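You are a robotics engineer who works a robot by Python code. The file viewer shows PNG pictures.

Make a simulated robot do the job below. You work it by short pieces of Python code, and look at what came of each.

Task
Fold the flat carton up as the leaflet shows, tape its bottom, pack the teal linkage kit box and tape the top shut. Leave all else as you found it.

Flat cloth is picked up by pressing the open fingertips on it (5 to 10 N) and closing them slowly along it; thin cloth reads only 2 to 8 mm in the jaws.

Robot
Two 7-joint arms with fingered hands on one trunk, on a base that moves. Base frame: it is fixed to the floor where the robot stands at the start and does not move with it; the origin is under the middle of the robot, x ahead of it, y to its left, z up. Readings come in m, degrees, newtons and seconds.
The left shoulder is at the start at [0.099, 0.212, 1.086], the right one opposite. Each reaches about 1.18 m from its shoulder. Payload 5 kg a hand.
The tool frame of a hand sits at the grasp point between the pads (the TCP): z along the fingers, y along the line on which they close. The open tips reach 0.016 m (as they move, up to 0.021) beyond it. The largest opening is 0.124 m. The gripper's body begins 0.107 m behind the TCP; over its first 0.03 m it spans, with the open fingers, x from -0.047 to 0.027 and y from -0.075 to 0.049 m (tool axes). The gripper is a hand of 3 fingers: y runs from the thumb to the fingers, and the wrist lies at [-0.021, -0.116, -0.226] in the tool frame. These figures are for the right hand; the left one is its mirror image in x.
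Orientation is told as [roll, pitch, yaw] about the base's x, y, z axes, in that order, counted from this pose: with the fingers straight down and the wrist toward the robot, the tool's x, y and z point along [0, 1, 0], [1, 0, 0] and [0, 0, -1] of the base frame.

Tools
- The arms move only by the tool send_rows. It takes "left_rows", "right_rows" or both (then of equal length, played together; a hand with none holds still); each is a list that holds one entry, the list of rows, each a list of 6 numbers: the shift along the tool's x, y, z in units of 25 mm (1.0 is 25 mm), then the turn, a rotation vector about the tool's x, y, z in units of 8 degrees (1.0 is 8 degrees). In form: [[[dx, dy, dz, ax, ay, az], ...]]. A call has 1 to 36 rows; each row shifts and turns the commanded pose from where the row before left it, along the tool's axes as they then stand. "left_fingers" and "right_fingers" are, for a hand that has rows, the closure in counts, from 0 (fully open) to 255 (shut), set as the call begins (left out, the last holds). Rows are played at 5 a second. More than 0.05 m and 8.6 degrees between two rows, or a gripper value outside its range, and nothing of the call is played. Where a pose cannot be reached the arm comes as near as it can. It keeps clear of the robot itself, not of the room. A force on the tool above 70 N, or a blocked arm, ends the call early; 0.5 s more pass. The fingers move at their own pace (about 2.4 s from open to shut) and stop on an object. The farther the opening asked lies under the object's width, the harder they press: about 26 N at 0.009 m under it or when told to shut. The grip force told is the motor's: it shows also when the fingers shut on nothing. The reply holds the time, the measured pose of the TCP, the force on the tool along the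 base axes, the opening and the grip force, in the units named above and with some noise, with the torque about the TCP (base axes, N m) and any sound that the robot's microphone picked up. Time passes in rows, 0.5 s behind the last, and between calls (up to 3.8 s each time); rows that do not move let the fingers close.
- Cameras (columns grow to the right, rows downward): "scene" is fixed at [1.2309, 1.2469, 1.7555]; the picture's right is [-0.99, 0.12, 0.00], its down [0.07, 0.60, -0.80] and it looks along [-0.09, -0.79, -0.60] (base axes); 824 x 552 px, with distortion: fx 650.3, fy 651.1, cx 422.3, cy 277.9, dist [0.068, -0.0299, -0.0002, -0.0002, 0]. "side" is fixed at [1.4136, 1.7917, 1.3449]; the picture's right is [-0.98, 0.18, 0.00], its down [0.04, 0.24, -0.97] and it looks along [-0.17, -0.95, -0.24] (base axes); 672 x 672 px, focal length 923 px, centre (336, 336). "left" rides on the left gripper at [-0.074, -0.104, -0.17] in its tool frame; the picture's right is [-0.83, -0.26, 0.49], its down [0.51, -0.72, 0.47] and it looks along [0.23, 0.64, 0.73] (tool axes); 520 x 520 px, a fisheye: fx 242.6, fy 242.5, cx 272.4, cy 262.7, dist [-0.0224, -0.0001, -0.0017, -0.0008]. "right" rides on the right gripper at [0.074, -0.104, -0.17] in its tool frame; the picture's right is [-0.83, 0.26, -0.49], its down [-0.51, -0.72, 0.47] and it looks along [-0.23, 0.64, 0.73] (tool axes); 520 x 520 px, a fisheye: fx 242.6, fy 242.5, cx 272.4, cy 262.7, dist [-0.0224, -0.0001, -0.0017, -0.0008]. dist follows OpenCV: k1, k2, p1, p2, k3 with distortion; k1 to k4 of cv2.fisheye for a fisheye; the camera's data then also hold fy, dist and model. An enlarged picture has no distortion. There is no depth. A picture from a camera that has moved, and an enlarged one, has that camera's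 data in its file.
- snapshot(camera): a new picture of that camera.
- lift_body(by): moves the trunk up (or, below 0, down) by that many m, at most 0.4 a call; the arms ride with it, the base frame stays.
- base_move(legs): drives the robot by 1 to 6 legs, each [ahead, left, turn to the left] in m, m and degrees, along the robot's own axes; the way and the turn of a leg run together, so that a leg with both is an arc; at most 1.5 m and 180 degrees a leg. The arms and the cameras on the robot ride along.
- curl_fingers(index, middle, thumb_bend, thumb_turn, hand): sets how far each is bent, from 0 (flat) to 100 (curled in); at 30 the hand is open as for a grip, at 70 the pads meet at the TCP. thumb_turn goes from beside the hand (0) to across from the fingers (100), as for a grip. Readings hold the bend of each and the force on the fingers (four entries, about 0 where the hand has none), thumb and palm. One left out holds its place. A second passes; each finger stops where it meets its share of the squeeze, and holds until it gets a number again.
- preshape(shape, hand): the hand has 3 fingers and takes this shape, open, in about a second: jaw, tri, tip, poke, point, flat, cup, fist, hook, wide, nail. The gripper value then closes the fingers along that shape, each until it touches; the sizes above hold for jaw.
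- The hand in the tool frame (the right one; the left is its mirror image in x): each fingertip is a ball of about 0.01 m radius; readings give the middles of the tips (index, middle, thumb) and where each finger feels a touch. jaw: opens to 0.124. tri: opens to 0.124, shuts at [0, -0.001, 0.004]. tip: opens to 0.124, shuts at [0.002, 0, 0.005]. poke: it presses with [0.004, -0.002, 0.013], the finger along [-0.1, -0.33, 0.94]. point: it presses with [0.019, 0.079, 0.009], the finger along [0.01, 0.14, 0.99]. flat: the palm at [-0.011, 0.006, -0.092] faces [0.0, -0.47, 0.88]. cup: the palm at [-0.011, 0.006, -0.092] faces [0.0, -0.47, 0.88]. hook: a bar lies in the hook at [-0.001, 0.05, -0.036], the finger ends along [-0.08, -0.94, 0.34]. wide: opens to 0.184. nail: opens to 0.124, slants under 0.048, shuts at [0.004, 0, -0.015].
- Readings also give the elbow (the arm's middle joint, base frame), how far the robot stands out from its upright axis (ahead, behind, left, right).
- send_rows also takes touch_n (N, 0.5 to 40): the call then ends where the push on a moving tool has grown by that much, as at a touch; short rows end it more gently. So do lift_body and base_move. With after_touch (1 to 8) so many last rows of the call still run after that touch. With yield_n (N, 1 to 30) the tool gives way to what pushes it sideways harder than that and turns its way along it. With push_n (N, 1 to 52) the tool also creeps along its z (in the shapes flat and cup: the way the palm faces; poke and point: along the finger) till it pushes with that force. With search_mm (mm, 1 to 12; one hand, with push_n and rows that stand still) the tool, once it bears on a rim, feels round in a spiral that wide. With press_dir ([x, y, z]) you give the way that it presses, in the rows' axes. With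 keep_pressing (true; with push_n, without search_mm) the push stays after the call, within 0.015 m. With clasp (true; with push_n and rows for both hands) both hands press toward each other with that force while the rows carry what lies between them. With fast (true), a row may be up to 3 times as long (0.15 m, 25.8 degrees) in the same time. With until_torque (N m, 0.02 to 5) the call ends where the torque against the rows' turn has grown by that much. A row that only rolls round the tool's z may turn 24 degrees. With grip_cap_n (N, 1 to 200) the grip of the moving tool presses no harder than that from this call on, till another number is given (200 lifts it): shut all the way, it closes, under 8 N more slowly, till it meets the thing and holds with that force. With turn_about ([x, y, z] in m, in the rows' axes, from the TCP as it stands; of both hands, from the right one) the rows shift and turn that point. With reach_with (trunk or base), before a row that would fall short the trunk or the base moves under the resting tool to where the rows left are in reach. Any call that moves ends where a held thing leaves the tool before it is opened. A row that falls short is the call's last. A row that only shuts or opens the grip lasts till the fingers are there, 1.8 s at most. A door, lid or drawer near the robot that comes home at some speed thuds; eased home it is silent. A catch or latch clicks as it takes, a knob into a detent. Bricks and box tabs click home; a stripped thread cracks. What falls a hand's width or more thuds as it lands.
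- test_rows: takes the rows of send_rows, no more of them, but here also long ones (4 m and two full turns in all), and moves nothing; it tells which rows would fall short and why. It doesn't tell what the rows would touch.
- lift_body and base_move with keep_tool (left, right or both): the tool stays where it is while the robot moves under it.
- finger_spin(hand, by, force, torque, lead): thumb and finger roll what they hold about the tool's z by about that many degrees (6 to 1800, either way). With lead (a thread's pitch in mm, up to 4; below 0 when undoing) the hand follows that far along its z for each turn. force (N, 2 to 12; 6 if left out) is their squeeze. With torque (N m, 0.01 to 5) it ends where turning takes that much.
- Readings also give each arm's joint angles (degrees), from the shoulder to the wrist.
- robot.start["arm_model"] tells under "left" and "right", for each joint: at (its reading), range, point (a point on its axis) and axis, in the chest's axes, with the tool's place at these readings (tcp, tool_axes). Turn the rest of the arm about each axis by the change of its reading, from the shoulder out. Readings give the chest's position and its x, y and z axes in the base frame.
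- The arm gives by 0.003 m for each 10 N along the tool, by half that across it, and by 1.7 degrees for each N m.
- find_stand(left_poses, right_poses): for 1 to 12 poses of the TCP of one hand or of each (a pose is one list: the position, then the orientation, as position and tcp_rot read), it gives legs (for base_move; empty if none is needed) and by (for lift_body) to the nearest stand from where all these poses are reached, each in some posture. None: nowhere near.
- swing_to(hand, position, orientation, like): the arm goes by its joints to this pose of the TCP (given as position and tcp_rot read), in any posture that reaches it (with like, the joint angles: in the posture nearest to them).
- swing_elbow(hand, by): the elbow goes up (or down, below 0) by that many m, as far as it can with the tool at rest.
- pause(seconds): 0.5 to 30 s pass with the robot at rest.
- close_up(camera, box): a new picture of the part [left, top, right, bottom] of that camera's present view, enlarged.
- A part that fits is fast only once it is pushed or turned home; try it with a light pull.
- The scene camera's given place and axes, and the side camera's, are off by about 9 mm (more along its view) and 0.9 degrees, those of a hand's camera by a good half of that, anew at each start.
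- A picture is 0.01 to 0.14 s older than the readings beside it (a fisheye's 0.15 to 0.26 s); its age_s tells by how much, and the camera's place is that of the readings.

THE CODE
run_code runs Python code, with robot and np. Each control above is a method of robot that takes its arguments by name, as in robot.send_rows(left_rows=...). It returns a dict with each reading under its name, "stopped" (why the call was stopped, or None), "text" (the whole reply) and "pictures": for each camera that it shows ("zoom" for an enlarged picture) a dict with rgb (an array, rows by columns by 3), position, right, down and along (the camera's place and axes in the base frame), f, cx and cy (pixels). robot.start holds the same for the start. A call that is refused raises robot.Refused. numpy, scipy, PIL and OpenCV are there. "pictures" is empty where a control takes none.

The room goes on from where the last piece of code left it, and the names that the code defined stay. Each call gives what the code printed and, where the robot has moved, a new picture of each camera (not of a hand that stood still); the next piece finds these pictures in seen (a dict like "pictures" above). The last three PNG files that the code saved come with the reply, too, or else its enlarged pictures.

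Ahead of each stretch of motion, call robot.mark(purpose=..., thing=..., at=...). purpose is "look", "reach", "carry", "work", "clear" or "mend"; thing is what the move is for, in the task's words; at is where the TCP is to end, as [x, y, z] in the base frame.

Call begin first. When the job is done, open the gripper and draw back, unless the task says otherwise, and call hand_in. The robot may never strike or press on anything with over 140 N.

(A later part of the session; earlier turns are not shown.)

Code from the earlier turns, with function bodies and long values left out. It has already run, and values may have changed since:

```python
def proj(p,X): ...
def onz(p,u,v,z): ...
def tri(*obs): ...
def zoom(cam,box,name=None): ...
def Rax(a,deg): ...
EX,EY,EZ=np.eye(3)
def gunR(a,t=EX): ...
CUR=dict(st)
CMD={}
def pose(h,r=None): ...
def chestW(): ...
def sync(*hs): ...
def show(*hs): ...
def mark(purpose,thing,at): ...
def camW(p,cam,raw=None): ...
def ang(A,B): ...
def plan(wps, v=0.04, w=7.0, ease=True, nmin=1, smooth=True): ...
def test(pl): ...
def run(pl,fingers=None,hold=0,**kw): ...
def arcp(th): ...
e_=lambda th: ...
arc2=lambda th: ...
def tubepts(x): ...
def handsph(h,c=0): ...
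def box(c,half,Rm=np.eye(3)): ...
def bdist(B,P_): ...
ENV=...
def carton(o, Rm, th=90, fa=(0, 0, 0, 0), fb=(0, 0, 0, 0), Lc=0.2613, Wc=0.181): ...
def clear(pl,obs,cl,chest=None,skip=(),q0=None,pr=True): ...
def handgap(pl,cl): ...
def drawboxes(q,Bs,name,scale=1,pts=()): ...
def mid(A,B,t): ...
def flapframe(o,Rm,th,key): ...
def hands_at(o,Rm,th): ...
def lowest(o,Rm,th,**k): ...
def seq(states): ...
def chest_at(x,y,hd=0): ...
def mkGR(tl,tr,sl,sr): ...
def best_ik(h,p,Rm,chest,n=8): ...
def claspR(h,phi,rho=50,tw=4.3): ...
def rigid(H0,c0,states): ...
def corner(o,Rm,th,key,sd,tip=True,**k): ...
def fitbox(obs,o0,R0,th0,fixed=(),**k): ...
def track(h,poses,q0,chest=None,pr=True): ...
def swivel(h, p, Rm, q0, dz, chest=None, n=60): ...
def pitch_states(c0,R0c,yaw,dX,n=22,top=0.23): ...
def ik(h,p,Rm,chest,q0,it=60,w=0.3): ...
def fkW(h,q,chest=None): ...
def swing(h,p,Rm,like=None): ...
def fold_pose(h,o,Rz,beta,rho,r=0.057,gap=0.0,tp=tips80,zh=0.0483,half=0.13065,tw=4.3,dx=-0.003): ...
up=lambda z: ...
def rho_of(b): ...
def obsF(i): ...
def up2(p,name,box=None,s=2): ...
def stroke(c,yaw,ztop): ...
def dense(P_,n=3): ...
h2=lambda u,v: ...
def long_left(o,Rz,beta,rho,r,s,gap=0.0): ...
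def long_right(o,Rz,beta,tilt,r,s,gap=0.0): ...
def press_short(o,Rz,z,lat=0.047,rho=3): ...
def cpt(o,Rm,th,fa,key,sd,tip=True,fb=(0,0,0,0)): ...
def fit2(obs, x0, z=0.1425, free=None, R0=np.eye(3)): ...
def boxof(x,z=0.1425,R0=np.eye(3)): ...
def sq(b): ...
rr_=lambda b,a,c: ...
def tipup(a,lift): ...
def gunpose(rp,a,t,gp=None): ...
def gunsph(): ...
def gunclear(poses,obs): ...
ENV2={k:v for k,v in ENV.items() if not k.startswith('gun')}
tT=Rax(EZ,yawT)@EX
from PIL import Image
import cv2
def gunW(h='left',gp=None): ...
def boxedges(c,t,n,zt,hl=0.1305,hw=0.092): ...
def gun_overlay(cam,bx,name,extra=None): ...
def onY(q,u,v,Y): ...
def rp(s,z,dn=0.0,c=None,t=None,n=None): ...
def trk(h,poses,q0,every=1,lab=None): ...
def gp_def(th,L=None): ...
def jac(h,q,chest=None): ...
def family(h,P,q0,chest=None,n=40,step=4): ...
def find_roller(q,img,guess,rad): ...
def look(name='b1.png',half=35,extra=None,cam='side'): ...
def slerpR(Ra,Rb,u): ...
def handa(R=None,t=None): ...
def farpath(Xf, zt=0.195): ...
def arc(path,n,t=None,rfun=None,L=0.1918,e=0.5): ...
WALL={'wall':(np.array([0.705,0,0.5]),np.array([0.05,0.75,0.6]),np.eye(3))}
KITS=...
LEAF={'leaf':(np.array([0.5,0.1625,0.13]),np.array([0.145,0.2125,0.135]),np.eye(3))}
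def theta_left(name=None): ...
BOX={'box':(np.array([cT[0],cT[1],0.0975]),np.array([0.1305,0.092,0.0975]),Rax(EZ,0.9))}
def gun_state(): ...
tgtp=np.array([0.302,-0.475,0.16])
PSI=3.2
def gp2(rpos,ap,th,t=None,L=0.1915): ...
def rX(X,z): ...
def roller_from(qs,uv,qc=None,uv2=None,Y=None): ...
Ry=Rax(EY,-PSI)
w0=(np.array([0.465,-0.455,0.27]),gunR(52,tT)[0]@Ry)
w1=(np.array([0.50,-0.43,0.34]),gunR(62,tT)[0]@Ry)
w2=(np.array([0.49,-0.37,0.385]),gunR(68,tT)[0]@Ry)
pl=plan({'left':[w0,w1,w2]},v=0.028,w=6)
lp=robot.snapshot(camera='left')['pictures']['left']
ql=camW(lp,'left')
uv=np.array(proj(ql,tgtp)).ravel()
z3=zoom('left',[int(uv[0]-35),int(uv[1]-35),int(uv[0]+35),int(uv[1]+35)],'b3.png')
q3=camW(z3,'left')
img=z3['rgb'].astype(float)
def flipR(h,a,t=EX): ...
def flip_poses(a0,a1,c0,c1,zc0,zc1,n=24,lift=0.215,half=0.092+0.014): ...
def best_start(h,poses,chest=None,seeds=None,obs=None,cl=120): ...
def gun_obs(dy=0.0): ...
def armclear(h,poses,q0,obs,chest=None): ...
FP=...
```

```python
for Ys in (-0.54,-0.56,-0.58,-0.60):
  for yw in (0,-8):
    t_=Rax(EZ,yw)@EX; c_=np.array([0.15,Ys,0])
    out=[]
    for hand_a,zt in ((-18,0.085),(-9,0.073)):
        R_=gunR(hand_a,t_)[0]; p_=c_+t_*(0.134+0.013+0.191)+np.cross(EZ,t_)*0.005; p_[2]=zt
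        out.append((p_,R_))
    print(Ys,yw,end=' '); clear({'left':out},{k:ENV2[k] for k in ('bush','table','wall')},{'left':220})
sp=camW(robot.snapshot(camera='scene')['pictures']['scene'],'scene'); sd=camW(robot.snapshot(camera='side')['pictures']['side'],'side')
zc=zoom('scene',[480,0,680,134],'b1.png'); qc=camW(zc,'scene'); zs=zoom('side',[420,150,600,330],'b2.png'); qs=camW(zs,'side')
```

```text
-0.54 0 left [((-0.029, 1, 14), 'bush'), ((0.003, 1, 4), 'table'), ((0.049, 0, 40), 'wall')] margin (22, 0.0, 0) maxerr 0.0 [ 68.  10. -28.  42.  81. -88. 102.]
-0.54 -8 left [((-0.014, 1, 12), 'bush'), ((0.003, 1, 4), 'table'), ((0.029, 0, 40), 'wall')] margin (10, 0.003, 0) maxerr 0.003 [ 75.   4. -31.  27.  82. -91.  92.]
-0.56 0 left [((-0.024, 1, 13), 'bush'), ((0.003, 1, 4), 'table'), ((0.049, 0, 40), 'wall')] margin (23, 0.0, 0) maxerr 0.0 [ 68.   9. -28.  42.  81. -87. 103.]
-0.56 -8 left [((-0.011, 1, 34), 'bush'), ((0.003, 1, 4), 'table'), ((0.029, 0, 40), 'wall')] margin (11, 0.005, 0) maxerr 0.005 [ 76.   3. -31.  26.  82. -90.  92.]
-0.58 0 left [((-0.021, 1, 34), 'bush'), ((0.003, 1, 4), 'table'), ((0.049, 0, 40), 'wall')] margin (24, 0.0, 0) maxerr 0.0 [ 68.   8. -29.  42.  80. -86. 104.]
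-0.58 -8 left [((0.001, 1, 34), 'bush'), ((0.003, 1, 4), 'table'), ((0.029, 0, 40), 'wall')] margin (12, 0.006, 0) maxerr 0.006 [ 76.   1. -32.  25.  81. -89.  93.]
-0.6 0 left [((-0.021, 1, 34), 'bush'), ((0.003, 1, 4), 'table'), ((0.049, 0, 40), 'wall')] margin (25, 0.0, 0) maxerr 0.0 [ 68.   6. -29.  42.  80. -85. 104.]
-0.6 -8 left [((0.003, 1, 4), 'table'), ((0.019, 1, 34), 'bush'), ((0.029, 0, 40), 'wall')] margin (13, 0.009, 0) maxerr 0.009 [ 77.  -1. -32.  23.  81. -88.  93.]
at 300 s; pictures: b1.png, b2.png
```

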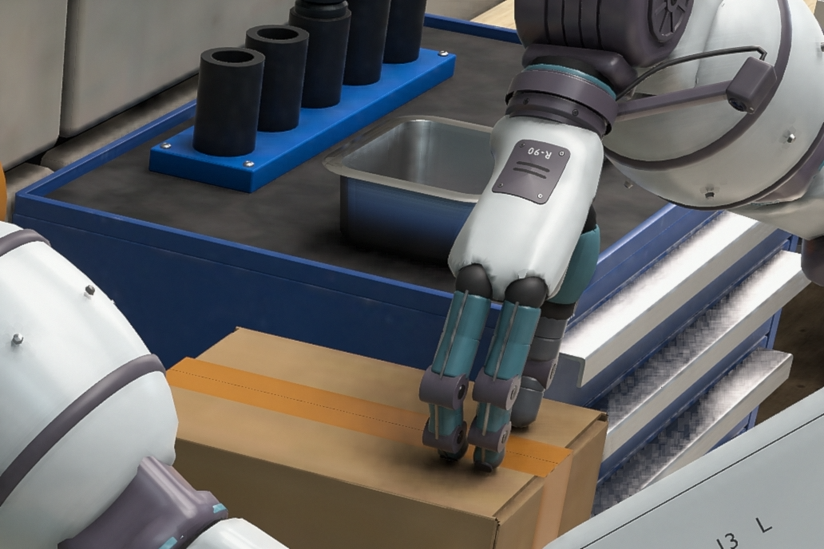

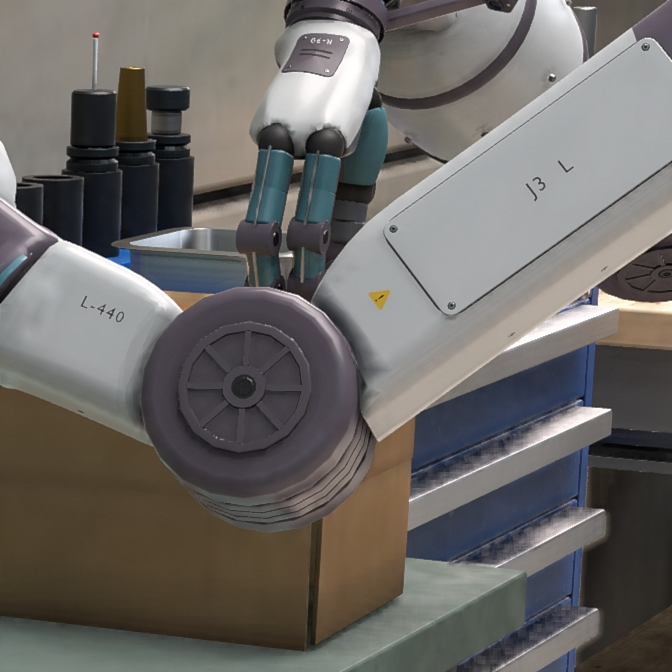

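```python
print('cab corner',tri((qc,562,356),(qs,410,395)) if False else '', onz(qc,15,195,0.125), onz(qc,560,350,0.125))
print('carton corners',onz(qc,237,328,0.195),onz(qc,605,413,0.195),onz(qc,498,516,0.195), tri((qc,605,413),(qs,413,330)) if False else '')
print('seam',onz(qc,176,372,0.1955),onz(qc,557,463,0.1955))
print('bottom corners',onz(qs,311,648,0),onz(qs,403,595,0))
def armclear(h,poses,q0,obs,chest=None):
    chest=chest or chestW(); Q=track(h,poses,q0,chest=chest,pr=False); best={}
    for i,q in enumerate(Q):
        pts=fkW(h,q,chest)[2]; el,wr=pts[3],pts[5]
        S=[(el,0.075),(wr,0.055)]+[(el+(wr-el)*f,r_) for f,r_ in ((0.25,0.05),(0.5,0.06),(0.65,0.075),(0.8,0.06))]
        C=np.array([s[0] for s in S]); rr=np.array([s[1] for s in S])
        for k,B in obs.items():
            d=bdist(B,C)-rr; j=int(np.argmin(d))
            if k not in best or d[j]<best[k][0]: best[k]=(round(float(d[j]),3),i,j)
    return sorted(best.items(),key=lambda x:x[1])[:3],Q
def flip_states(c0,y0,c1,y1,n=24,extra=0.018):
    S=[]; H=0.195
    for k in range(n+1):
        u=k/n; ue=0.5*u+0.5*(0.5-0.5*np.cos(np.pi*u)); ph=np.pi*ue; w=0.5-0.5*np.cos(np.pi*u)
        c=np.array(c0[:2])+(np.array(c1[:2])-np.array(c0[:2]))*w
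        low=0.134*abs(np.sin(ph))+H/2*abs(np.cos(ph))
        lo2=np.hypot(0.134,H/2) if 54<np.degrees(ph)<126 else low
        z=lo2+extra*min(1,np.sin(ph)*4)
        S.append((np.array([c[0],c[1],z]),Rax(EZ,y0+(y1-y0)*w)@Rax(EY,np.degrees(ph))))
    return S
def flip_hands(S,aL,aR,s=-0.05,zc=0.145,half=0.108):
    out={'left':[],'right':[]}
    for c,Rm in S:
        for h,sg,a in (('left',1,aL),('right',-1,aR)):
            out[h].append((c+Rm@np.array([s,sg*half,zc-0.0975]),Rm@flipR(h,a)))
    return out
S=flip_states((0.167,-0.473),0.9,(0.16,-0.51),-14)
OB={**ENV2,**gun_obs(0.16)}
for aL,aR in ((120,135),(130,150)):
    FP=flip_hands(S,aL,aR)
    best_start('left',FP['left']); best_start('right',FP['right'])
```

```text
cab corner  [ 0.6639 -0.8711  0.125 ] [ 0.1643 -0.8215  0.125 ]
carton corners [ 0.2979 -0.5588  0.195 ] [ 0.0403 -0.5692  0.195 ] [ 0.0333 -0.3895  0.195 ] 
seam [ 0.2938 -0.4672  0.1955] [ 0.0345 -0.4791  0.1955]
bottom corners [ 0.0394 -0.4047  0.    ] [ 0.0445 -0.5855  0.    ]
left [  23.  -22.   47.  109.   90. -104.  -12.] elb [-0.26 -0.48  0.04] -> [  58.   31.  -46.   64.  116. -115.  140.] min|q6| 97 marg 0 step 10 err 0.000
left [ 17. -16.  39. 109.  96. -96. -12.] elb [-0.3  -0.44  0.02] -> [  58.   31.  -46.   64.  116. -115.  140.] min|q6| 88 marg 0 step 10 err 0.000
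left [ 12.  -9.  31. 109. 102. -86. -14.] elb [-0.34 -0.38  0.01] -> [  58.   31.  -46.   64.  116. -115.  140.] min|q6| 79 marg 0 step 11 err 0.000
left [  8.  -1.  24. 109. 108. -77. -16.] elb [-0.38 -0.32  0.01] -> [  58.   31.  -46.   64.  116. -115.  140.] min|q6| 68 marg 0 step 11 err 0.000
left [  5.   7.  17. 109. 115. -69. -19.] elb [-0.4  -0.26  0.02] -> [  58.   31.  -46.   64.  116. -115.  140.] min|q6| 55 marg 0 step 12 err 0.000
left [  3.  15.  11. 109. 123. -61. -24.] elb [-0.42 -0.2   0.03] -> [  62.   33.  -55.   64.  122. -111.  138.] min|q6| 40 marg 4 step 13 err 0.000
left [  2.  23.   5. 109. 131. -54. -30.] elb [-0.42 -0.14  0.06] -> [  67.   36.  -67.   64.  130. -106.  134.] min|q6| 24 marg 9 step 12 err 0.000
left [  1.  31.  -0. 109. 141. -49. -38.] elb [-0.42 -0.09  0.08] -> [  73.   37.  -79.   64.  137. -102.  131.] min|q6| 18 marg 13 step 15 err 0.000
left [  2.  37.  -6. 109. 151. -45. -46.] elb [-0.41 -0.05  0.11] -> [  78.   38.  -89.   64.  143. -100.  127.] min|q6| 15 marg 14 step 18 err 0.000
left [  3.  43. -11. 109. 161. -42. -54.] elb [-0.4  -0.01  0.14] -> [ 82.  38. -96.  64. 147. -98. 125.] min|q6| 14 marg 4 step 20 err 0.000
right [ 11.  35. -23. 109. 161. -41. -73.] elb [-0.33 -1.02  0.09] -> [  94.   55. -119.  101.  163.  -44.  115.] min|q6| 3 marg 0 step 23 err 0.000
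right [  8.  29. -17. 109. 151. -44. -65.] elb [-0.35 -0.98  0.07] -> [  94.   55. -119.  101.  163.  -44.  115.] min|q6| 3 marg 0 step 23 err 0.000
right [  7.  23. -11. 109. 141. -47. -57.] elb [-0.37 -0.94  0.05] -> [  94.   55. -119.  101.  163.  -44.  115.] min|q6| 3 marg 0 step 22 err 0.000
right [  6.  16.  -5. 109. 131. -53. -50.] elb [-0.38 -0.88  0.03] -> [  94.   55. -119.  101.  163.  -44.  115.] min|q6| 3 marg 0 step 22 err 0.000
right [  5.   8.   1. 109. 123. -59. -44.] elb [-0.39 -0.83  0.02] -> [ 26.  31. -15. 101.  98. -89. 154.] min|q6| 25 marg 13 step 23 err 0.000
right [  6.  -0.   7. 109. 115. -67. -39.] elb [-0.38 -0.76  0.01] -> [  24.   20.   -4.  101.   88. -102.  155.] min|q6| 45 marg 13 step 16 err 0.000
right [  8.  -8.  14. 109. 108. -76. -36.] elb [-0.37 -0.69  0.02] -> [  24.   11.    5.  101.   80. -112.  154.] min|q6| 59 marg 3 step 13 err 0.000
right [ 10. -17.  22. 109. 101. -85. -33.] elb [-0.35 -0.63  0.03] -> [  24.    9.    6.  101.   79. -114.  153.] min|q6| 70 marg 1 step 12 err 0.000
left [  24.  -21.   47.  106.   95. -106.  -20.] elb [-0.25 -0.48  0.04] -> [  53.   29.  -36.   69.  107. -115.  135.] min|q6| 95 marg 0 step 10 err 0.000
left [ 18. -15.  39. 106. 101. -97. -22.] elb [-0.3  -0.43  0.02] -> [  53.   29.  -36.   69.  107. -115.  135.] min|q6| 86 marg 0 step 10 err 0.000
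left [ 13.  -8.  31. 106. 107. -88. -24.] elb [-0.33 -0.38  0.01] -> [  53.   29.  -36.   69.  107. -115.  135.] min|q6| 76 marg 0 step 11 err 0.000
left [  9.  -0.  23. 106. 114. -80. -27.] elb [-0.37 -0.32  0.01] -> [  53.   29.  -36.   69.  107. -115.  135.] min|q6| 65 marg 0 step 12 err 0.000
left [  7.   7.  16. 106. 121. -72. -31.] elb [-0.39 -0.26  0.02] -> [  57.   33.  -45.   69.  113. -110.  133.] min|q6| 51 marg 5 step 12 err 0.000
left [  5.  15.  10. 106. 129. -64. -37.] elb [-0.4  -0.2   0.03] -> [  62.   36.  -58.   69.  121. -104.  130.] min|q6| 34 marg 11 step 13 err 0.000
left [  4.  23.   4. 106. 138. -58. -43.] elb [-0.41 -0.14  0.05] -> [ 69.  39. -71.  69. 129. -99. 126.] min|q6| 22 marg 16 step 13 err 0.000
left [  3.  30.  -2. 106. 147. -54. -51.] elb [-0.4  -0.09  0.08] -> [ 76.  40. -84.  69. 137. -95. 122.] min|q6| 18 marg 17 step 16 err 0.000
left [  4.  37.  -8. 106. 157. -50. -59.] elb [-0.39 -0.05  0.11] -> [ 81.  40. -93.  69. 142. -92. 119.] min|q6| 16 marg 8 step 18 err 0.000
right [ 14.  33. -24. 104. 163. -52. -86.] elb [-0.31 -1.    0.08] -> [ 100.   56. -127.  106.  163.  -32.  103.] min|q6| 0 marg 0 step 23 err 0.000
right [ 11.  27. -17. 104. 153. -54. -78.] elb [-0.33 -0.96  0.06] -> [ 100.   56. -127.  106.  163.  -32.  103.] min|q6| 0 marg 0 step 23 err 0.000
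right [ 10.  20. -10. 104. 144. -58. -71.] elb [-0.35 -0.91  0.04] -> [ 100.   56. -127.  106.  163.  -32.  103.] min|q6| 0 marg 0 step 23 err 0.000
right [  9.  13.  -4. 104. 135. -64. -64.] elb [-0.36 -0.86  0.02] -> [ 100.   56. -127.  106.  163.  -32.  103.] min|q6| 0 marg 0 step 21 err 0.000
right [  9.   5.   3. 104. 126. -70. -58.] elb [-0.36 -0.8   0.01] -> [ 22.  30. -12. 106.  88. -87. 145.] min|q6| 25 marg 15 step 22 err 0.000
right [ 10.  -3.  10. 104. 119. -77. -53.] elb [-0.35 -0.74  0.01] -> [  21.   17.   -1.  106.   78. -101.  144.] min|q6| 47 marg 14 step 16 err 0.000
right [ 12. -11.  18. 104. 112. -86. -49.] elb [-0.34 -0.67  0.02] -> [  21.    8.    7.  106.   71. -110.  141.] min|q6| 60 marg 5 step 13 err 0.000
right [ 15. -19.  26. 104. 105. -94. -46.] elb [-0.32 -0.61  0.03] -> [  22.    4.   10.  106.   67. -114.  139.] min|q6| 71 marg 1 step 12 err 0.000
at 300 s; pictures: none, as the robot has not moved
```

```python
cT=np.array([0.1656,-0.474,0]); yawT=2.3; tT=Rax(EZ,yawT)@EX; nT=np.cross(EZ,tT)
BOX={'box':(np.array([cT[0],cT[1],0.0975]),np.array([0.134,0.092,0.0975]),Rax(EZ,yawT))}
DY=np.array([0,0.16,0])
def gdown(a,l,dy=DY,psi=None,th=1.0):
    p,R=tipup(a,l); psi=PSI if psi is None else psi
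    return p+dy,R@Rax(EY,-psi)
sync('left','right')
wL=[(np.array([0.40,-0.27,0.385]),Rax(EX,12)@gunR(80,EX)[0]@Ry),(np.array([0.24,-0.15,0.31]),gdown(62,0)[1]),gdown(42,0.045),gdown(25,0.012)]
print([w[0] for w in wL], wL[0][1][:,0])
S=flip_states(cT,yawT,(0.16,-0.51),-14)
FP=flip_hands(S,125,135)
preR=(FP['right'][0][0]-nT*0.025,FP['right'][0][1])
pr,Rr=CMD['right']
wR=[(pr+np.array([0,-0.01,0.035]),Rr),(np.array([0.075,-0.60,0.245]),slerpR(Rr,preR[1],0.35)),(np.array([0.10,-0.64,0.19]),slerpR(Rr,preR[1],0.8)),preR]
pl=plan({'left':wL,'right':wR},v=0.035,w=7)
print(len(pl['left']),test(pl))
clear(pl,{**ENV2,**BOX},{'left':220,'right':130}); gunclear(pl['left'],{**ENV2,**BOX})
Q=trk('left',pl['left'],CUR['left_joint angles'],every=4); print(np.round(Q[-1]))
Q=trk('right',pl['right'],CUR['right_joint angles'],every=3); print(np.round(Q[-1]))
```

```text
[array([ 0.4  , -0.27 ,  0.385]), array([ 0.24, -0.15,  0.31]), array([0.1674, 0.0303, 0.2053]), array([ 0.1709, -0.0109,  0.1276])] [-0.1734  0.1498 -0.9734]
22 rows: every row is in reach
22 True
left [((0.105, 21, 23), 'table'), ((0.109, 0, 4), 'wall'), ((0.155, 3, 34), 'leaf'), ((0.18, 0, 45), 'box'), ((0.187, 21, 20), 'leafbase')] margin (36, 0.0, 16) maxerr 0.0 [  5.  50.  25. 106.  77. -69.  10.]
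right [((0.002, 0, 23), 'box'), ((0.021, 18, 39), 'cab'), ((0.083, 21, 27), 'table'), ((0.309, 21, 23), 'bush'), ((0.451, 21, 23), 'teal')] margin (14, 0.0, 6) maxerr 0.0 [  6.  21.  -6. 107. 137. -53. -52.]
gun [((0.008, 21, 2), 'table'), ((0.107, 2, 26), 'box'), ((0.125, 0, 32), 'wall'), ((0.128, 9, 0), 'leaf')]
0 [ 58.  24.  -7.  82.  84. -65.  62.]
4 [ 50.  33.  -0.  92.  89. -69.  50.]
8 [ 34.  41.  11. 104.  92. -70.  42.]
12 [ 20.  45.  24. 106.  95. -74.  27.]
16 [ 12.  49.  32.  97.  95. -79.  11.]
20 [  6.  49.  27. 105.  79. -72.   8.]
[  6.  49.  26. 106.  76. -71.   9.]
0 [ 65.  31. -52. 128.  75. -83.  -9.]
3 [ 67.  32. -51. 129.  78. -85.  -8.]
6 [ 60.  38. -44. 130.  83. -76. -10.]
9 [ 46.  49. -32. 130.  97. -64. -20.]
12 [ 30.  52. -21. 127. 113. -54. -31.]
15 [ 16.  45. -11. 121. 126. -51. -42.]
18 [  9.  33.  -7. 113. 135. -52. -49.]
21 [  7.  22.  -7. 107. 138. -53. -52.]
[  7.  22.  -7. 107. 138. -53. -52.]
at 300 s; pictures: scene, side
```

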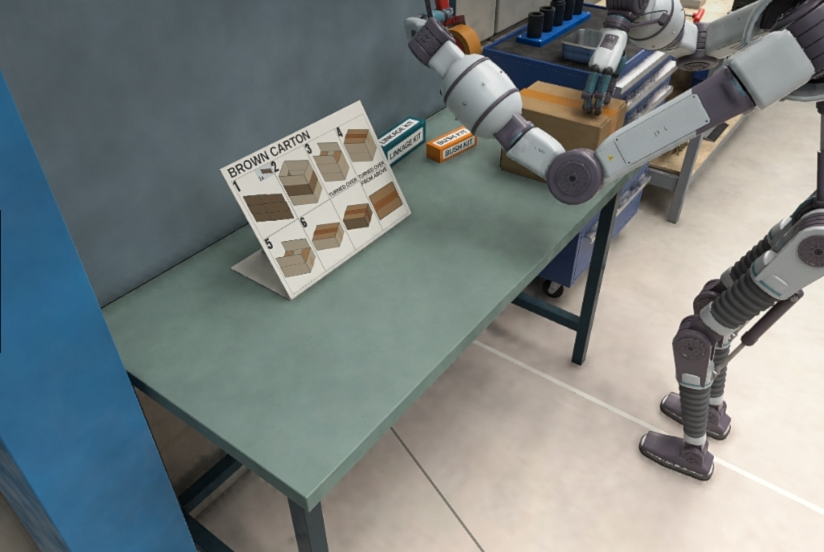

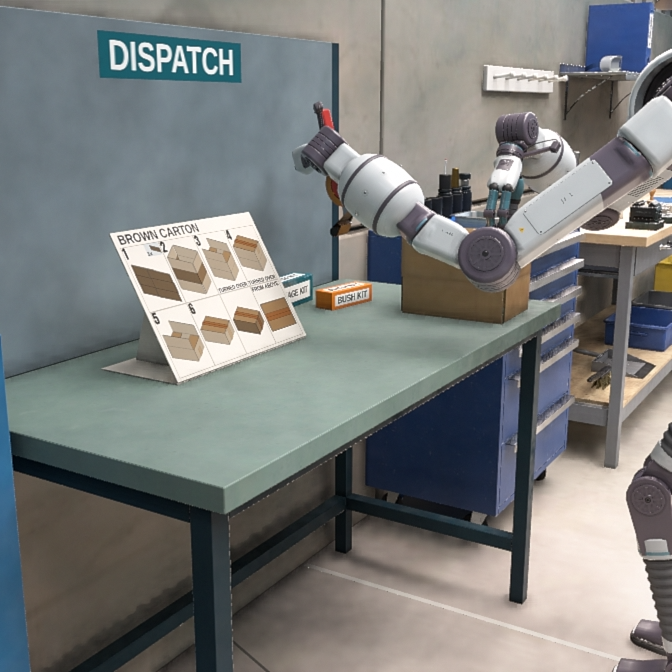

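```python
rp_=robot.snapshot(camera='right')['pictures']['right']; qr=camW(rp_,'right')
img=rp_['rgb'].copy()
def drawbox(img,q,B,col=(255,0,0)):
    c,hf,Rm=B
    for ax in range(3):
        for s1 in (-1,1):
            for s2 in (-1,1):
                pts=[]
                for s in np.linspace(-1,1,25):
                    v=np.zeros(3); v[ax]=s; v[(ax+1)%3]=s1; v[(ax+2)%3]=s2
                    X=c+Rm@(v*hf)
                    if (X-q['position'])@q['along']>0.02: pts.append(np.array(proj(q,X)).ravel())
                for a_,b_ in zip(pts[:-1],pts[1:]):
                    if np.abs(a_).max()<3000 and np.abs(b_).max()<3000: cv2.line(img,tuple(int(x) for x in a_),tuple(int(x) for x in b_),col,1)
    return img
drawbox(img,qr,ENV2['cab']); Image.fromarray(img).resize((1040,1040)).save('b1.png')
zc=zoom('scene',[470,0,710,320],'b2.png'); qc=camW(zc,'scene'); Image.fromarray(drawbox(zc['rgb'].copy(),qc,ENV2['cab'])).save('b2.png')
zs=zoom('side',[340,190,640,540],'b3.png'); qs=camW(zs,'side'); Image.fromarray(drawbox(zs['rgb'].copy(),qs,ENV2['cab'])).save('b3.png')
```

```text
at 300 s; pictures: b1.png, b2.png, b3.png
```

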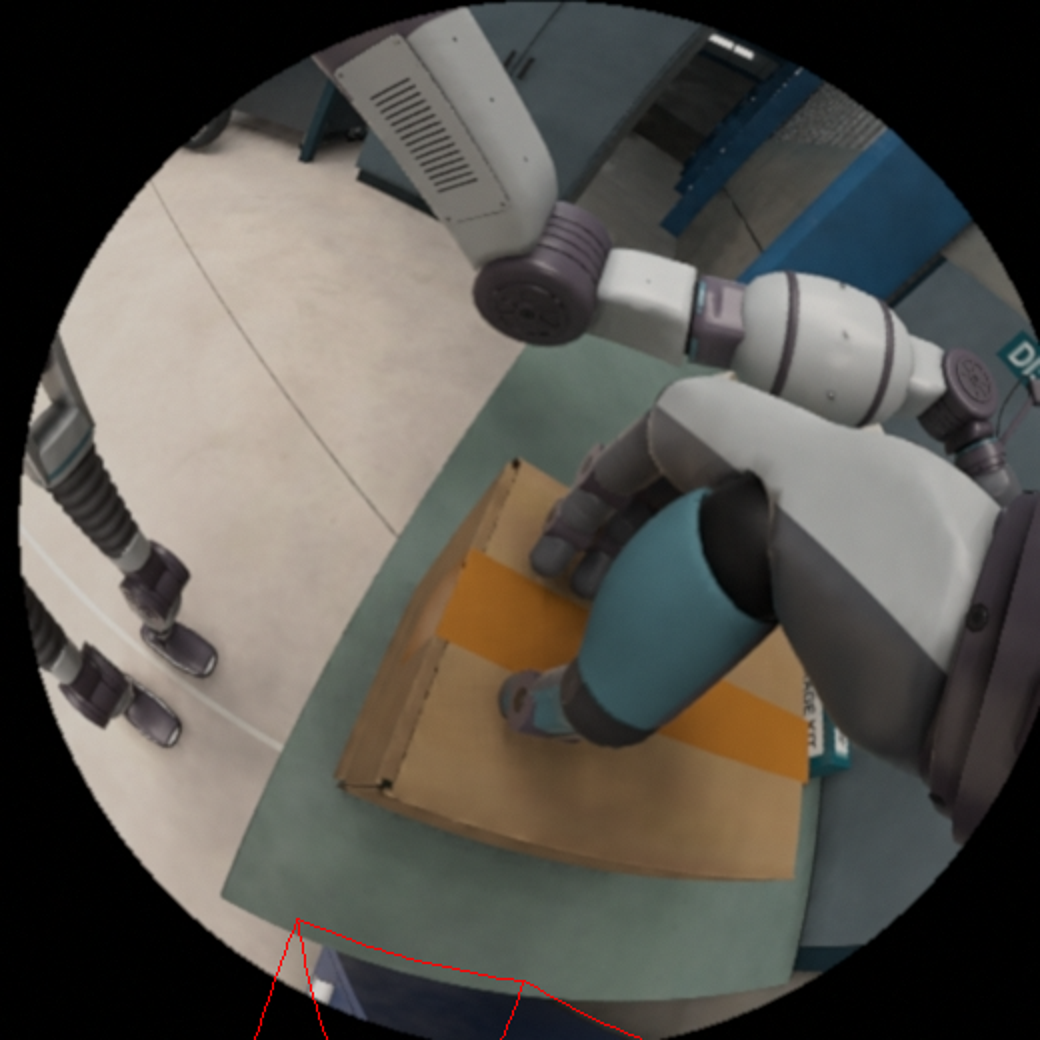

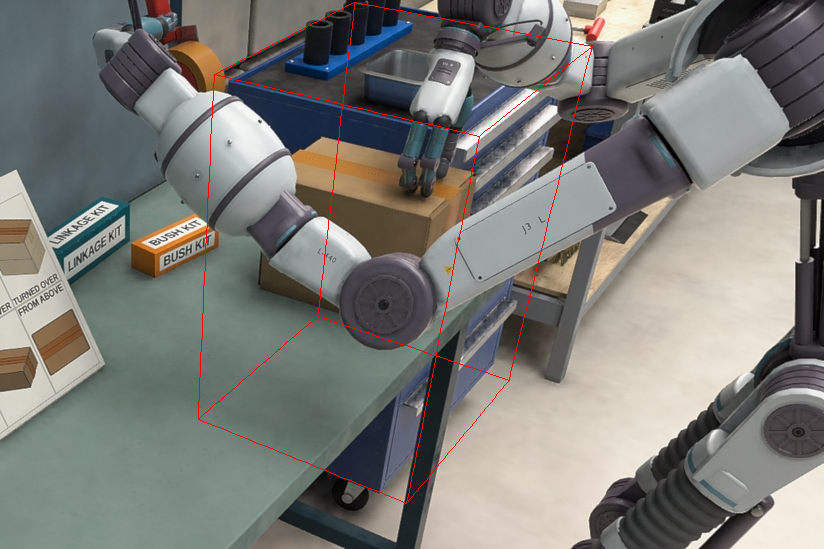

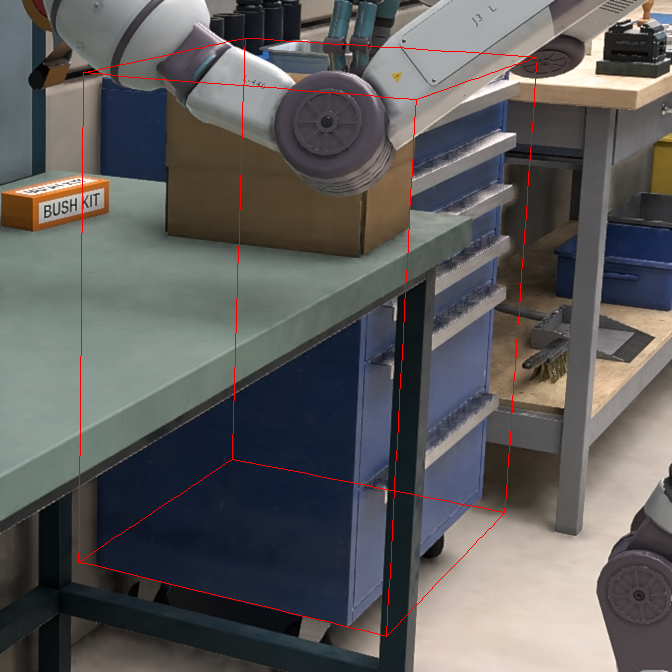

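```python
mark('carry','tape gun',gdown(0,0)[0])
r=run(pl,fingers={'right':110})
show('left','right')
z=zoom('side',[300,250,480,430],'b1.png'); qs=camW(z,'side'); z=zoom('scene',[390,170,540,320],'b2.png'); qc=camW(z,'scene')
p,R=pose('left'); Rg_=R@Rax(EY,PSI)
for s_ in (-0.021,0.031): 
    X=p+Rg_@(gp_def(1,0.192)['roller']*[1,1,0]+[0,0,s_]); print(X,proj(qs,X),proj(qc,X))
```

```text
t 304.7 stopped: None
left p [ 0.171  -0.0138  0.1248] z [ 0.04 -0.47 -0.88] y [1.   0.08 0.  ] F [ 0.3  1.  -2.6] M [ 0.08 -0.17 -0.03] w 0.0169 g 26.4 ff [12.7, 11.2, 0.0, 0.0, 23.8, 0.0] q [  7.  47.  26. 106.  75. -73.   9.]
right p [ 0.1217 -0.6099  0.1405] z [-0.05  1.    0.  ] y [0.7  0.03 0.71] F [-0.2 -0.3 -1.2] M [-0.04 -0.02  0.  ] w 0.0716 g 0.0 ff [0.1, 0.1, 0.0, 0.0, 0.0, 0.0] q [  7.  21.  -6. 107. 138. -54. -52.]
[0.1975 0.1678 0.0643] [ 55.161  331.4582] [211.967  316.1819]
[0.1994 0.1458 0.0172] [ 75.1471 410.581 ] [232.2953 360.3438]
at 305 s; pictures: scene, right, left, side, b1.png, b2.png
```

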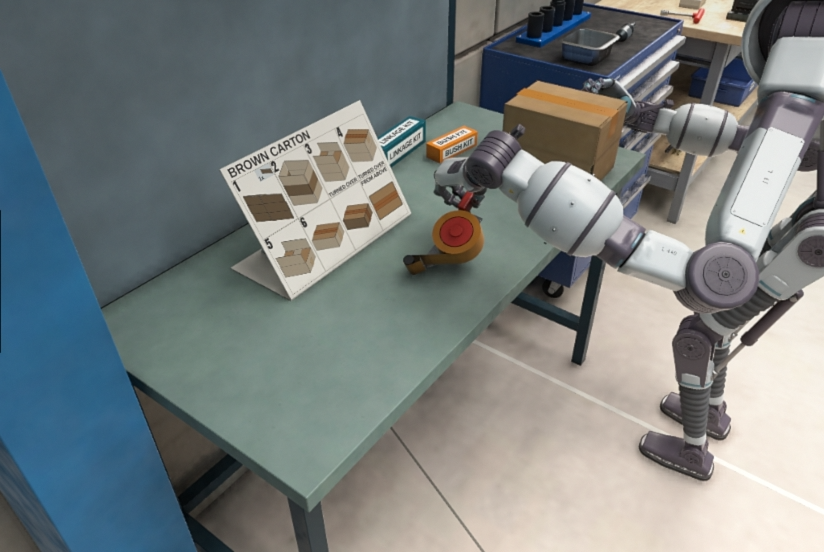

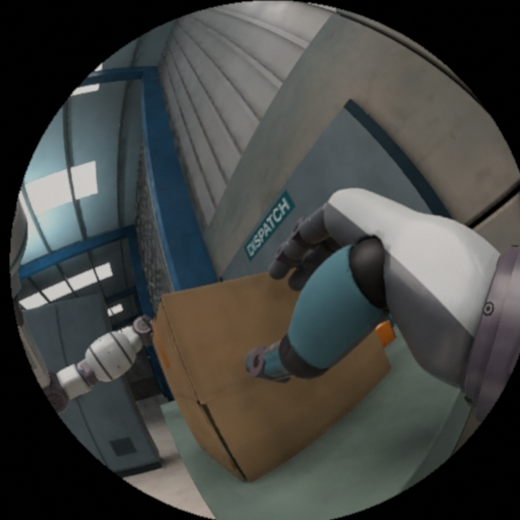

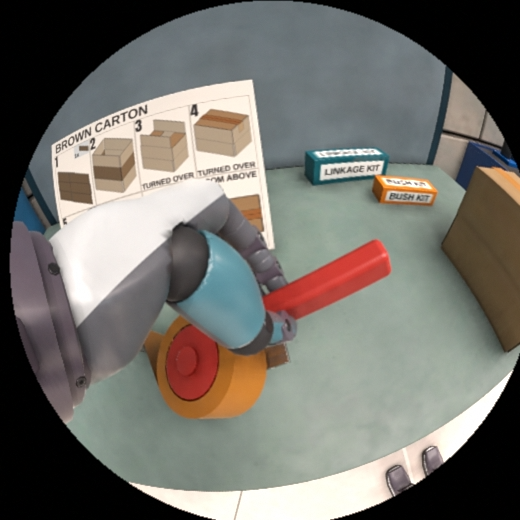

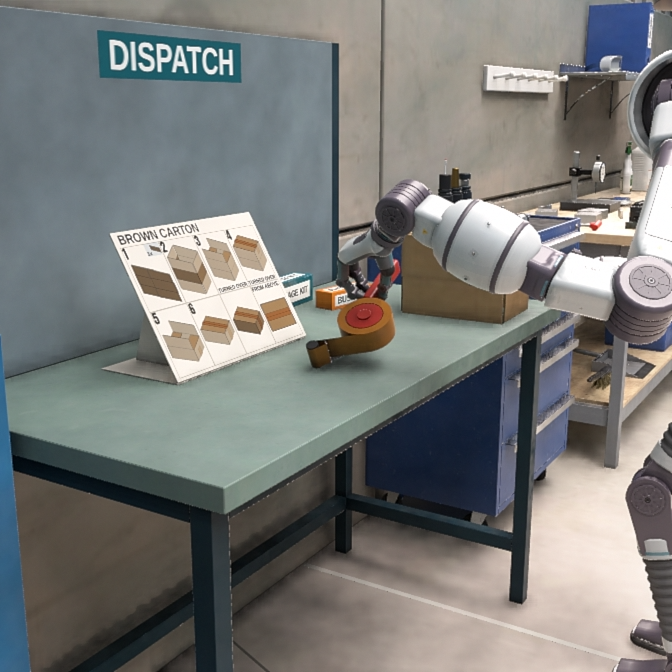

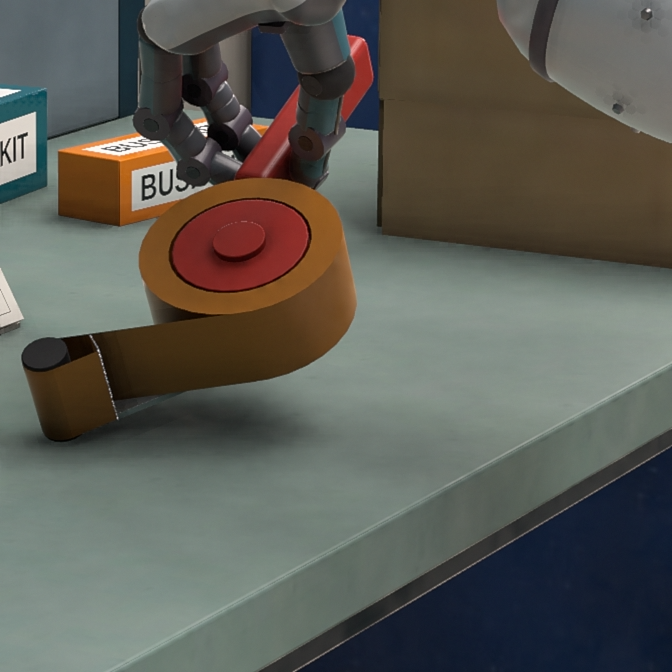

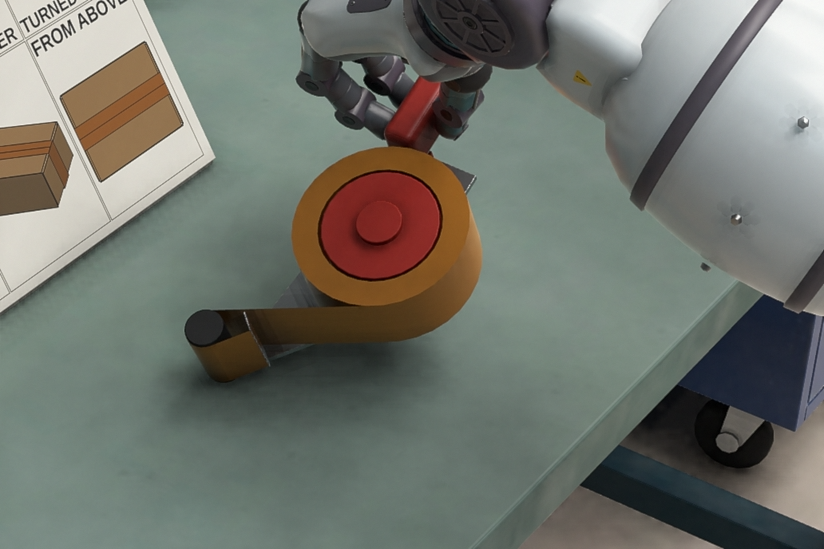

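```python
wL=[gdown(16,0.003,psi=0),gdown(7,0.002,psi=0),gdown(0,0.002,psi=0)]
pl=plan({'left':wL},v=0.018,w=4.5)
r=run(pl,hold=1)
show('left')
mark('clear','tape gun',pose('left')[0]+[0,0,0.08])
sync('left'); p0,R0=CMD['left']
r=run({'left':[(p0,R0)]*3},fingers={'left':175})
show('left')
```

```text
t 306.9 stopped: None
left p [ 0.1744 -0.0458  0.033 ] z [ 0.01 -0.   -1.  ] y [1.   0.08 0.01] F [-1.  -0.9  0. ] M [ 0.07  0.04 -0.06] w 0.0172 g 26.0 ff [13.4, 10.8, 0.1, 0.1, 24.4, 0.0] q [  6.  48.  10. 115.  41. -69.  17.]
t 309.1 stopped: None
left p [ 0.1748 -0.0451  0.0345] z [ 0.01 -0.   -1.  ] y [1.   0.08 0.01] F [ 0.6 -0.8  0.7] M [-0.04 -0.   -0.01] w 0.0563 g 0.0 ff [0.0, 0.0, 0.0, 0.1, 0.0, 0.0] q [  6.  48.  10. 115.  41. -68.  17.]
at 309 s; pictures: scene, left, side
```

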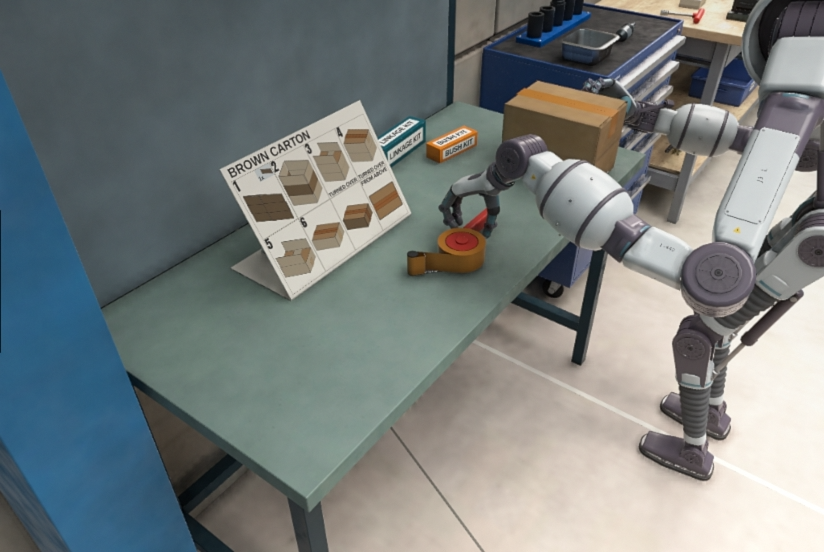

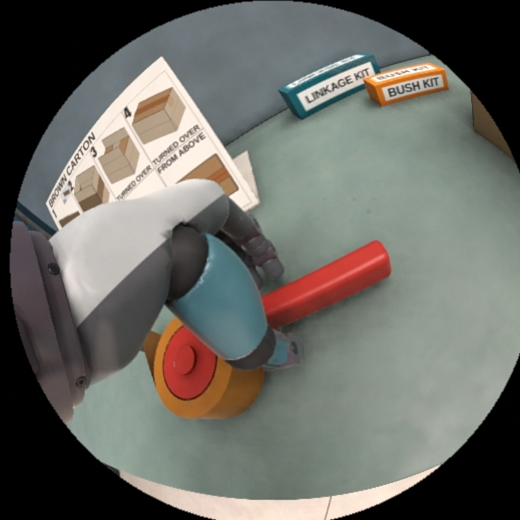

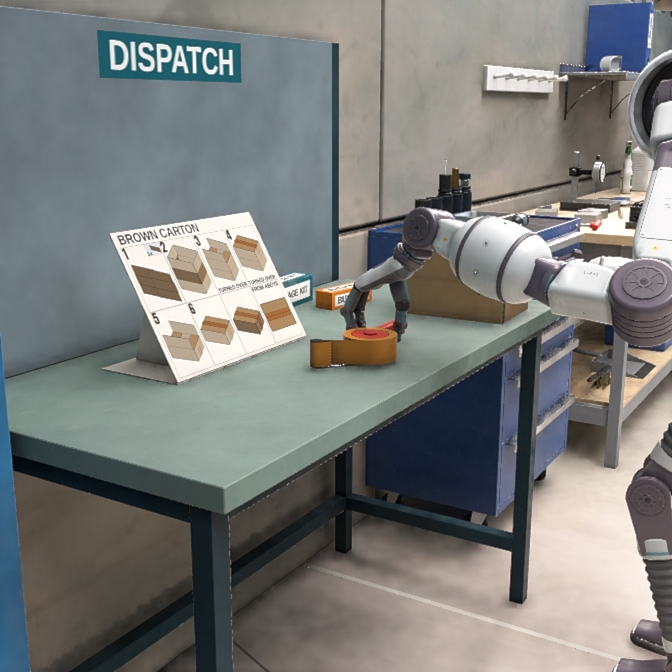

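```python
pGun2=(np.array([0.1746,-0.0452,0.033]),pose('left')[1].copy())
OB={**ENV2,**gun_obs(0.16)}
S=flip_states(cT,yawT,(0.16,-0.51),-14)
FP=flip_hands(S,125,135,zc=0.14)
preL=(FP['left'][0][0]+nT*0.025,FP['left'][0][1])
sync('left'); p0,R0=CMD['left']
wL=[(p0+np.array([0,-0.005,0.07]),R0),(np.array([0.145,-0.17,0.16]),slerpR(R0,preL[1],0.45)),(np.array([0.12,-0.28,0.15]),slerpR(R0,preL[1],0.9)),preL]
pl=plan({'left':wL},v=0.04,w=7.5)
print(len(pl['left']),test(pl))
clear(pl,{**OB,**BOX},{'left':110})
Q=trk('left',pl['left'],CUR['left_joint angles'],every=3); print(np.round(Q[-1]))
best_start('left',FP['left']); best_start('right',FP['right'])
for h,seed in (('left',[4,19,7,107,131,-60,-35]),('right',[6,2,5,109,117,-65,-40])):
    q=ik(h,*FP[h][0],chestW(),np.array(seed,float),it=60,w=0)[0]
    clear({h:FP[h]},OB,{h:110},q0={h:q}); print('   arm',armclear(h,FP[h],q,OB)[0])
```

```text
17 rows: every row is in reach
17 True
left [((0.001, 16, 39), 'table'), ((0.014, 0, 23), 'roll'), ((0.015, 0, 23), 'handle'), ((0.026, 16, 11), 'box'), ((0.09, 0, 20), 'nose')] margin (23, 0.0, 5) maxerr 0.0 [  5.   8.  19. 107. 120. -70. -26.]
0 [  6.  49.  11. 117.  41. -70.  18.]
3 [  6.  50.  18. 120.  54. -72.  16.]
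6 [  3.  42.  25. 121.  73. -66.   9.]
9 [  2.  32.  26. 118.  92. -63.  -3.]
12 [  4.  21.  24. 112. 109. -66. -16.]
15 [  5.  10.  20. 108. 119. -70. -25.]
[  5.   8.  19. 107. 119. -71. -26.]
left [  22.  -21.   46.  109.   93. -103.  -17.] elb [-0.27 -0.48  0.04] -> [  56.   30.  -41.   67.  112. -115.  138.] min|q6| 94 marg 0 step 10 err 0.000
left [ 16. -15.  38. 109.  99. -94. -18.] elb [-0.31 -0.43  0.02] -> [  56.   30.  -41.   67.  112. -115.  138.] min|q6| 85 marg 0 step 10 err 0.000
left [ 11.  -8.  30. 109. 105. -85. -20.] elb [-0.35 -0.38  0.01] -> [  56.   30.  -41.   67.  112. -115.  138.] min|q6| 75 marg 0 step 11 err 0.000
left [  7.  -0.  23. 109. 111. -76. -23.] elb [-0.38 -0.32  0.01] -> [  56.   30.  -41.   67.  112. -115.  138.] min|q6| 64 marg 0 step 12 err 0.000
left [  5.   8.  16. 109. 119. -68. -27.] elb [-0.41 -0.26  0.02] -> [  58.   32.  -46.   67.  116. -112.  137.] min|q6| 50 marg 3 step 13 err 0.000
left [  3.  16.  10. 109. 127. -60. -32.] elb [-0.42 -0.2   0.03] -> [  63.   36.  -58.   67.  123. -107.  134.] min|q6| 33 marg 8 step 13 err 0.000
left [  2.  23.   4. 109. 136. -54. -39.] elb [-0.42 -0.14  0.05] -> [  70.   38.  -71.   67.  131. -102.  130.] min|q6| 19 marg 13 step 14 err 0.000
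left [  1.  31.  -2. 109. 145. -49. -46.] elb [-0.42 -0.09  0.08] -> [ 77.  39. -84.  67. 139. -98. 126.] min|q6| 15 marg 17 step 16 err 0.000
left [  2.  37.  -7. 109. 155. -46. -54.] elb [-0.41 -0.05  0.11] -> [ 82.  39. -94.  67. 144. -95. 123.] min|q6| 13 marg 9 step 19 err 0.000
right [ 12.  35. -24. 108. 161. -42. -73.] elb [-0.33 -1.02  0.09] -> [  95.   56. -120.  102.  163.  -44.  115.] min|q6| 2 marg 0 step 23 err 0.000
right [ 10.  30. -17. 108. 151. -45. -64.] elb [-0.35 -0.98  0.06] -> [  95.   56. -120.  102.  163.  -44.  115.] min|q6| 2 marg 0 step 23 err 0.000
right [  8.  23. -11. 108. 141. -49. -56.] elb [-0.36 -0.94  0.04] -> [  95.   56. -120.  102.  163.  -44.  115.] min|q6| 2 marg 0 step 22 err 0.000
right [  7.  16.  -5. 108. 132. -54. -49.] elb [-0.37 -0.89  0.03] -> [  95.   56. -120.  102.  163.  -44.  115.] min|q6| 3 marg 0 step 21 err 0.000
right [  6.   8.   1. 108. 123. -61. -43.] elb [-0.38 -0.83  0.01] -> [ 27.  33. -16. 102.  99. -88. 155.] min|q6| 27 marg 13 step 22 err 0.000
right [  7.   0.   8. 108. 115. -69. -39.] elb [-0.38 -0.76  0.01] -> [  24.   21.   -4.  102.   89. -101.  156.] min|q6| 46 marg 13 step 16 err 0.000
right [  9.  -8.  15. 108. 108. -77. -35.] elb [-0.36 -0.7   0.01] -> [  24.   11.    4.  102.   81. -112.  155.] min|q6| 60 marg 3 step 13 err 0.000
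right [ 11. -16.  22. 108. 102. -86. -33.] elb [-0.34 -0.64  0.02] -> [  24.    9.    6.  102.   79. -114.  154.] min|q6| 71 marg 1 step 12 err 0.000
left [((-0.004, 24, 4), 'table'), ((0.039, 24, 40), 'bush'), ((0.049, 24, 44), 'handle'), ((0.094, 0, 39), 'roll'), ((0.123, 24, 43), 'leaf')] margin (10, 0.0, 24) maxerr 0.0 [  65.   37.  -62.   67.  126. -105.  133.]
   arm [('table', (0.001, 0, 1)), ('handle', (0.06, 24, 4)), ('roll', (0.095, 0, 1))]
right [((-0.016, 24, 39), 'cab'), ((-0.012, 24, 4), 'table'), ((0.259, 24, 33), 'bush'), ((0.391, 20, 40), 'wall'), ((0.399, 14, 11), 'teal')] margin (13, 0.0, 9) maxerr 0.0 [ 25.  28. -11. 102.  95. -93. 155.]
   arm [('cab', (-0.016, 24, 1)), ('table', (0.054, 0, 5)), ('bush', (0.415, 24, 1))]
at 309 s; pictures: scene, side
```

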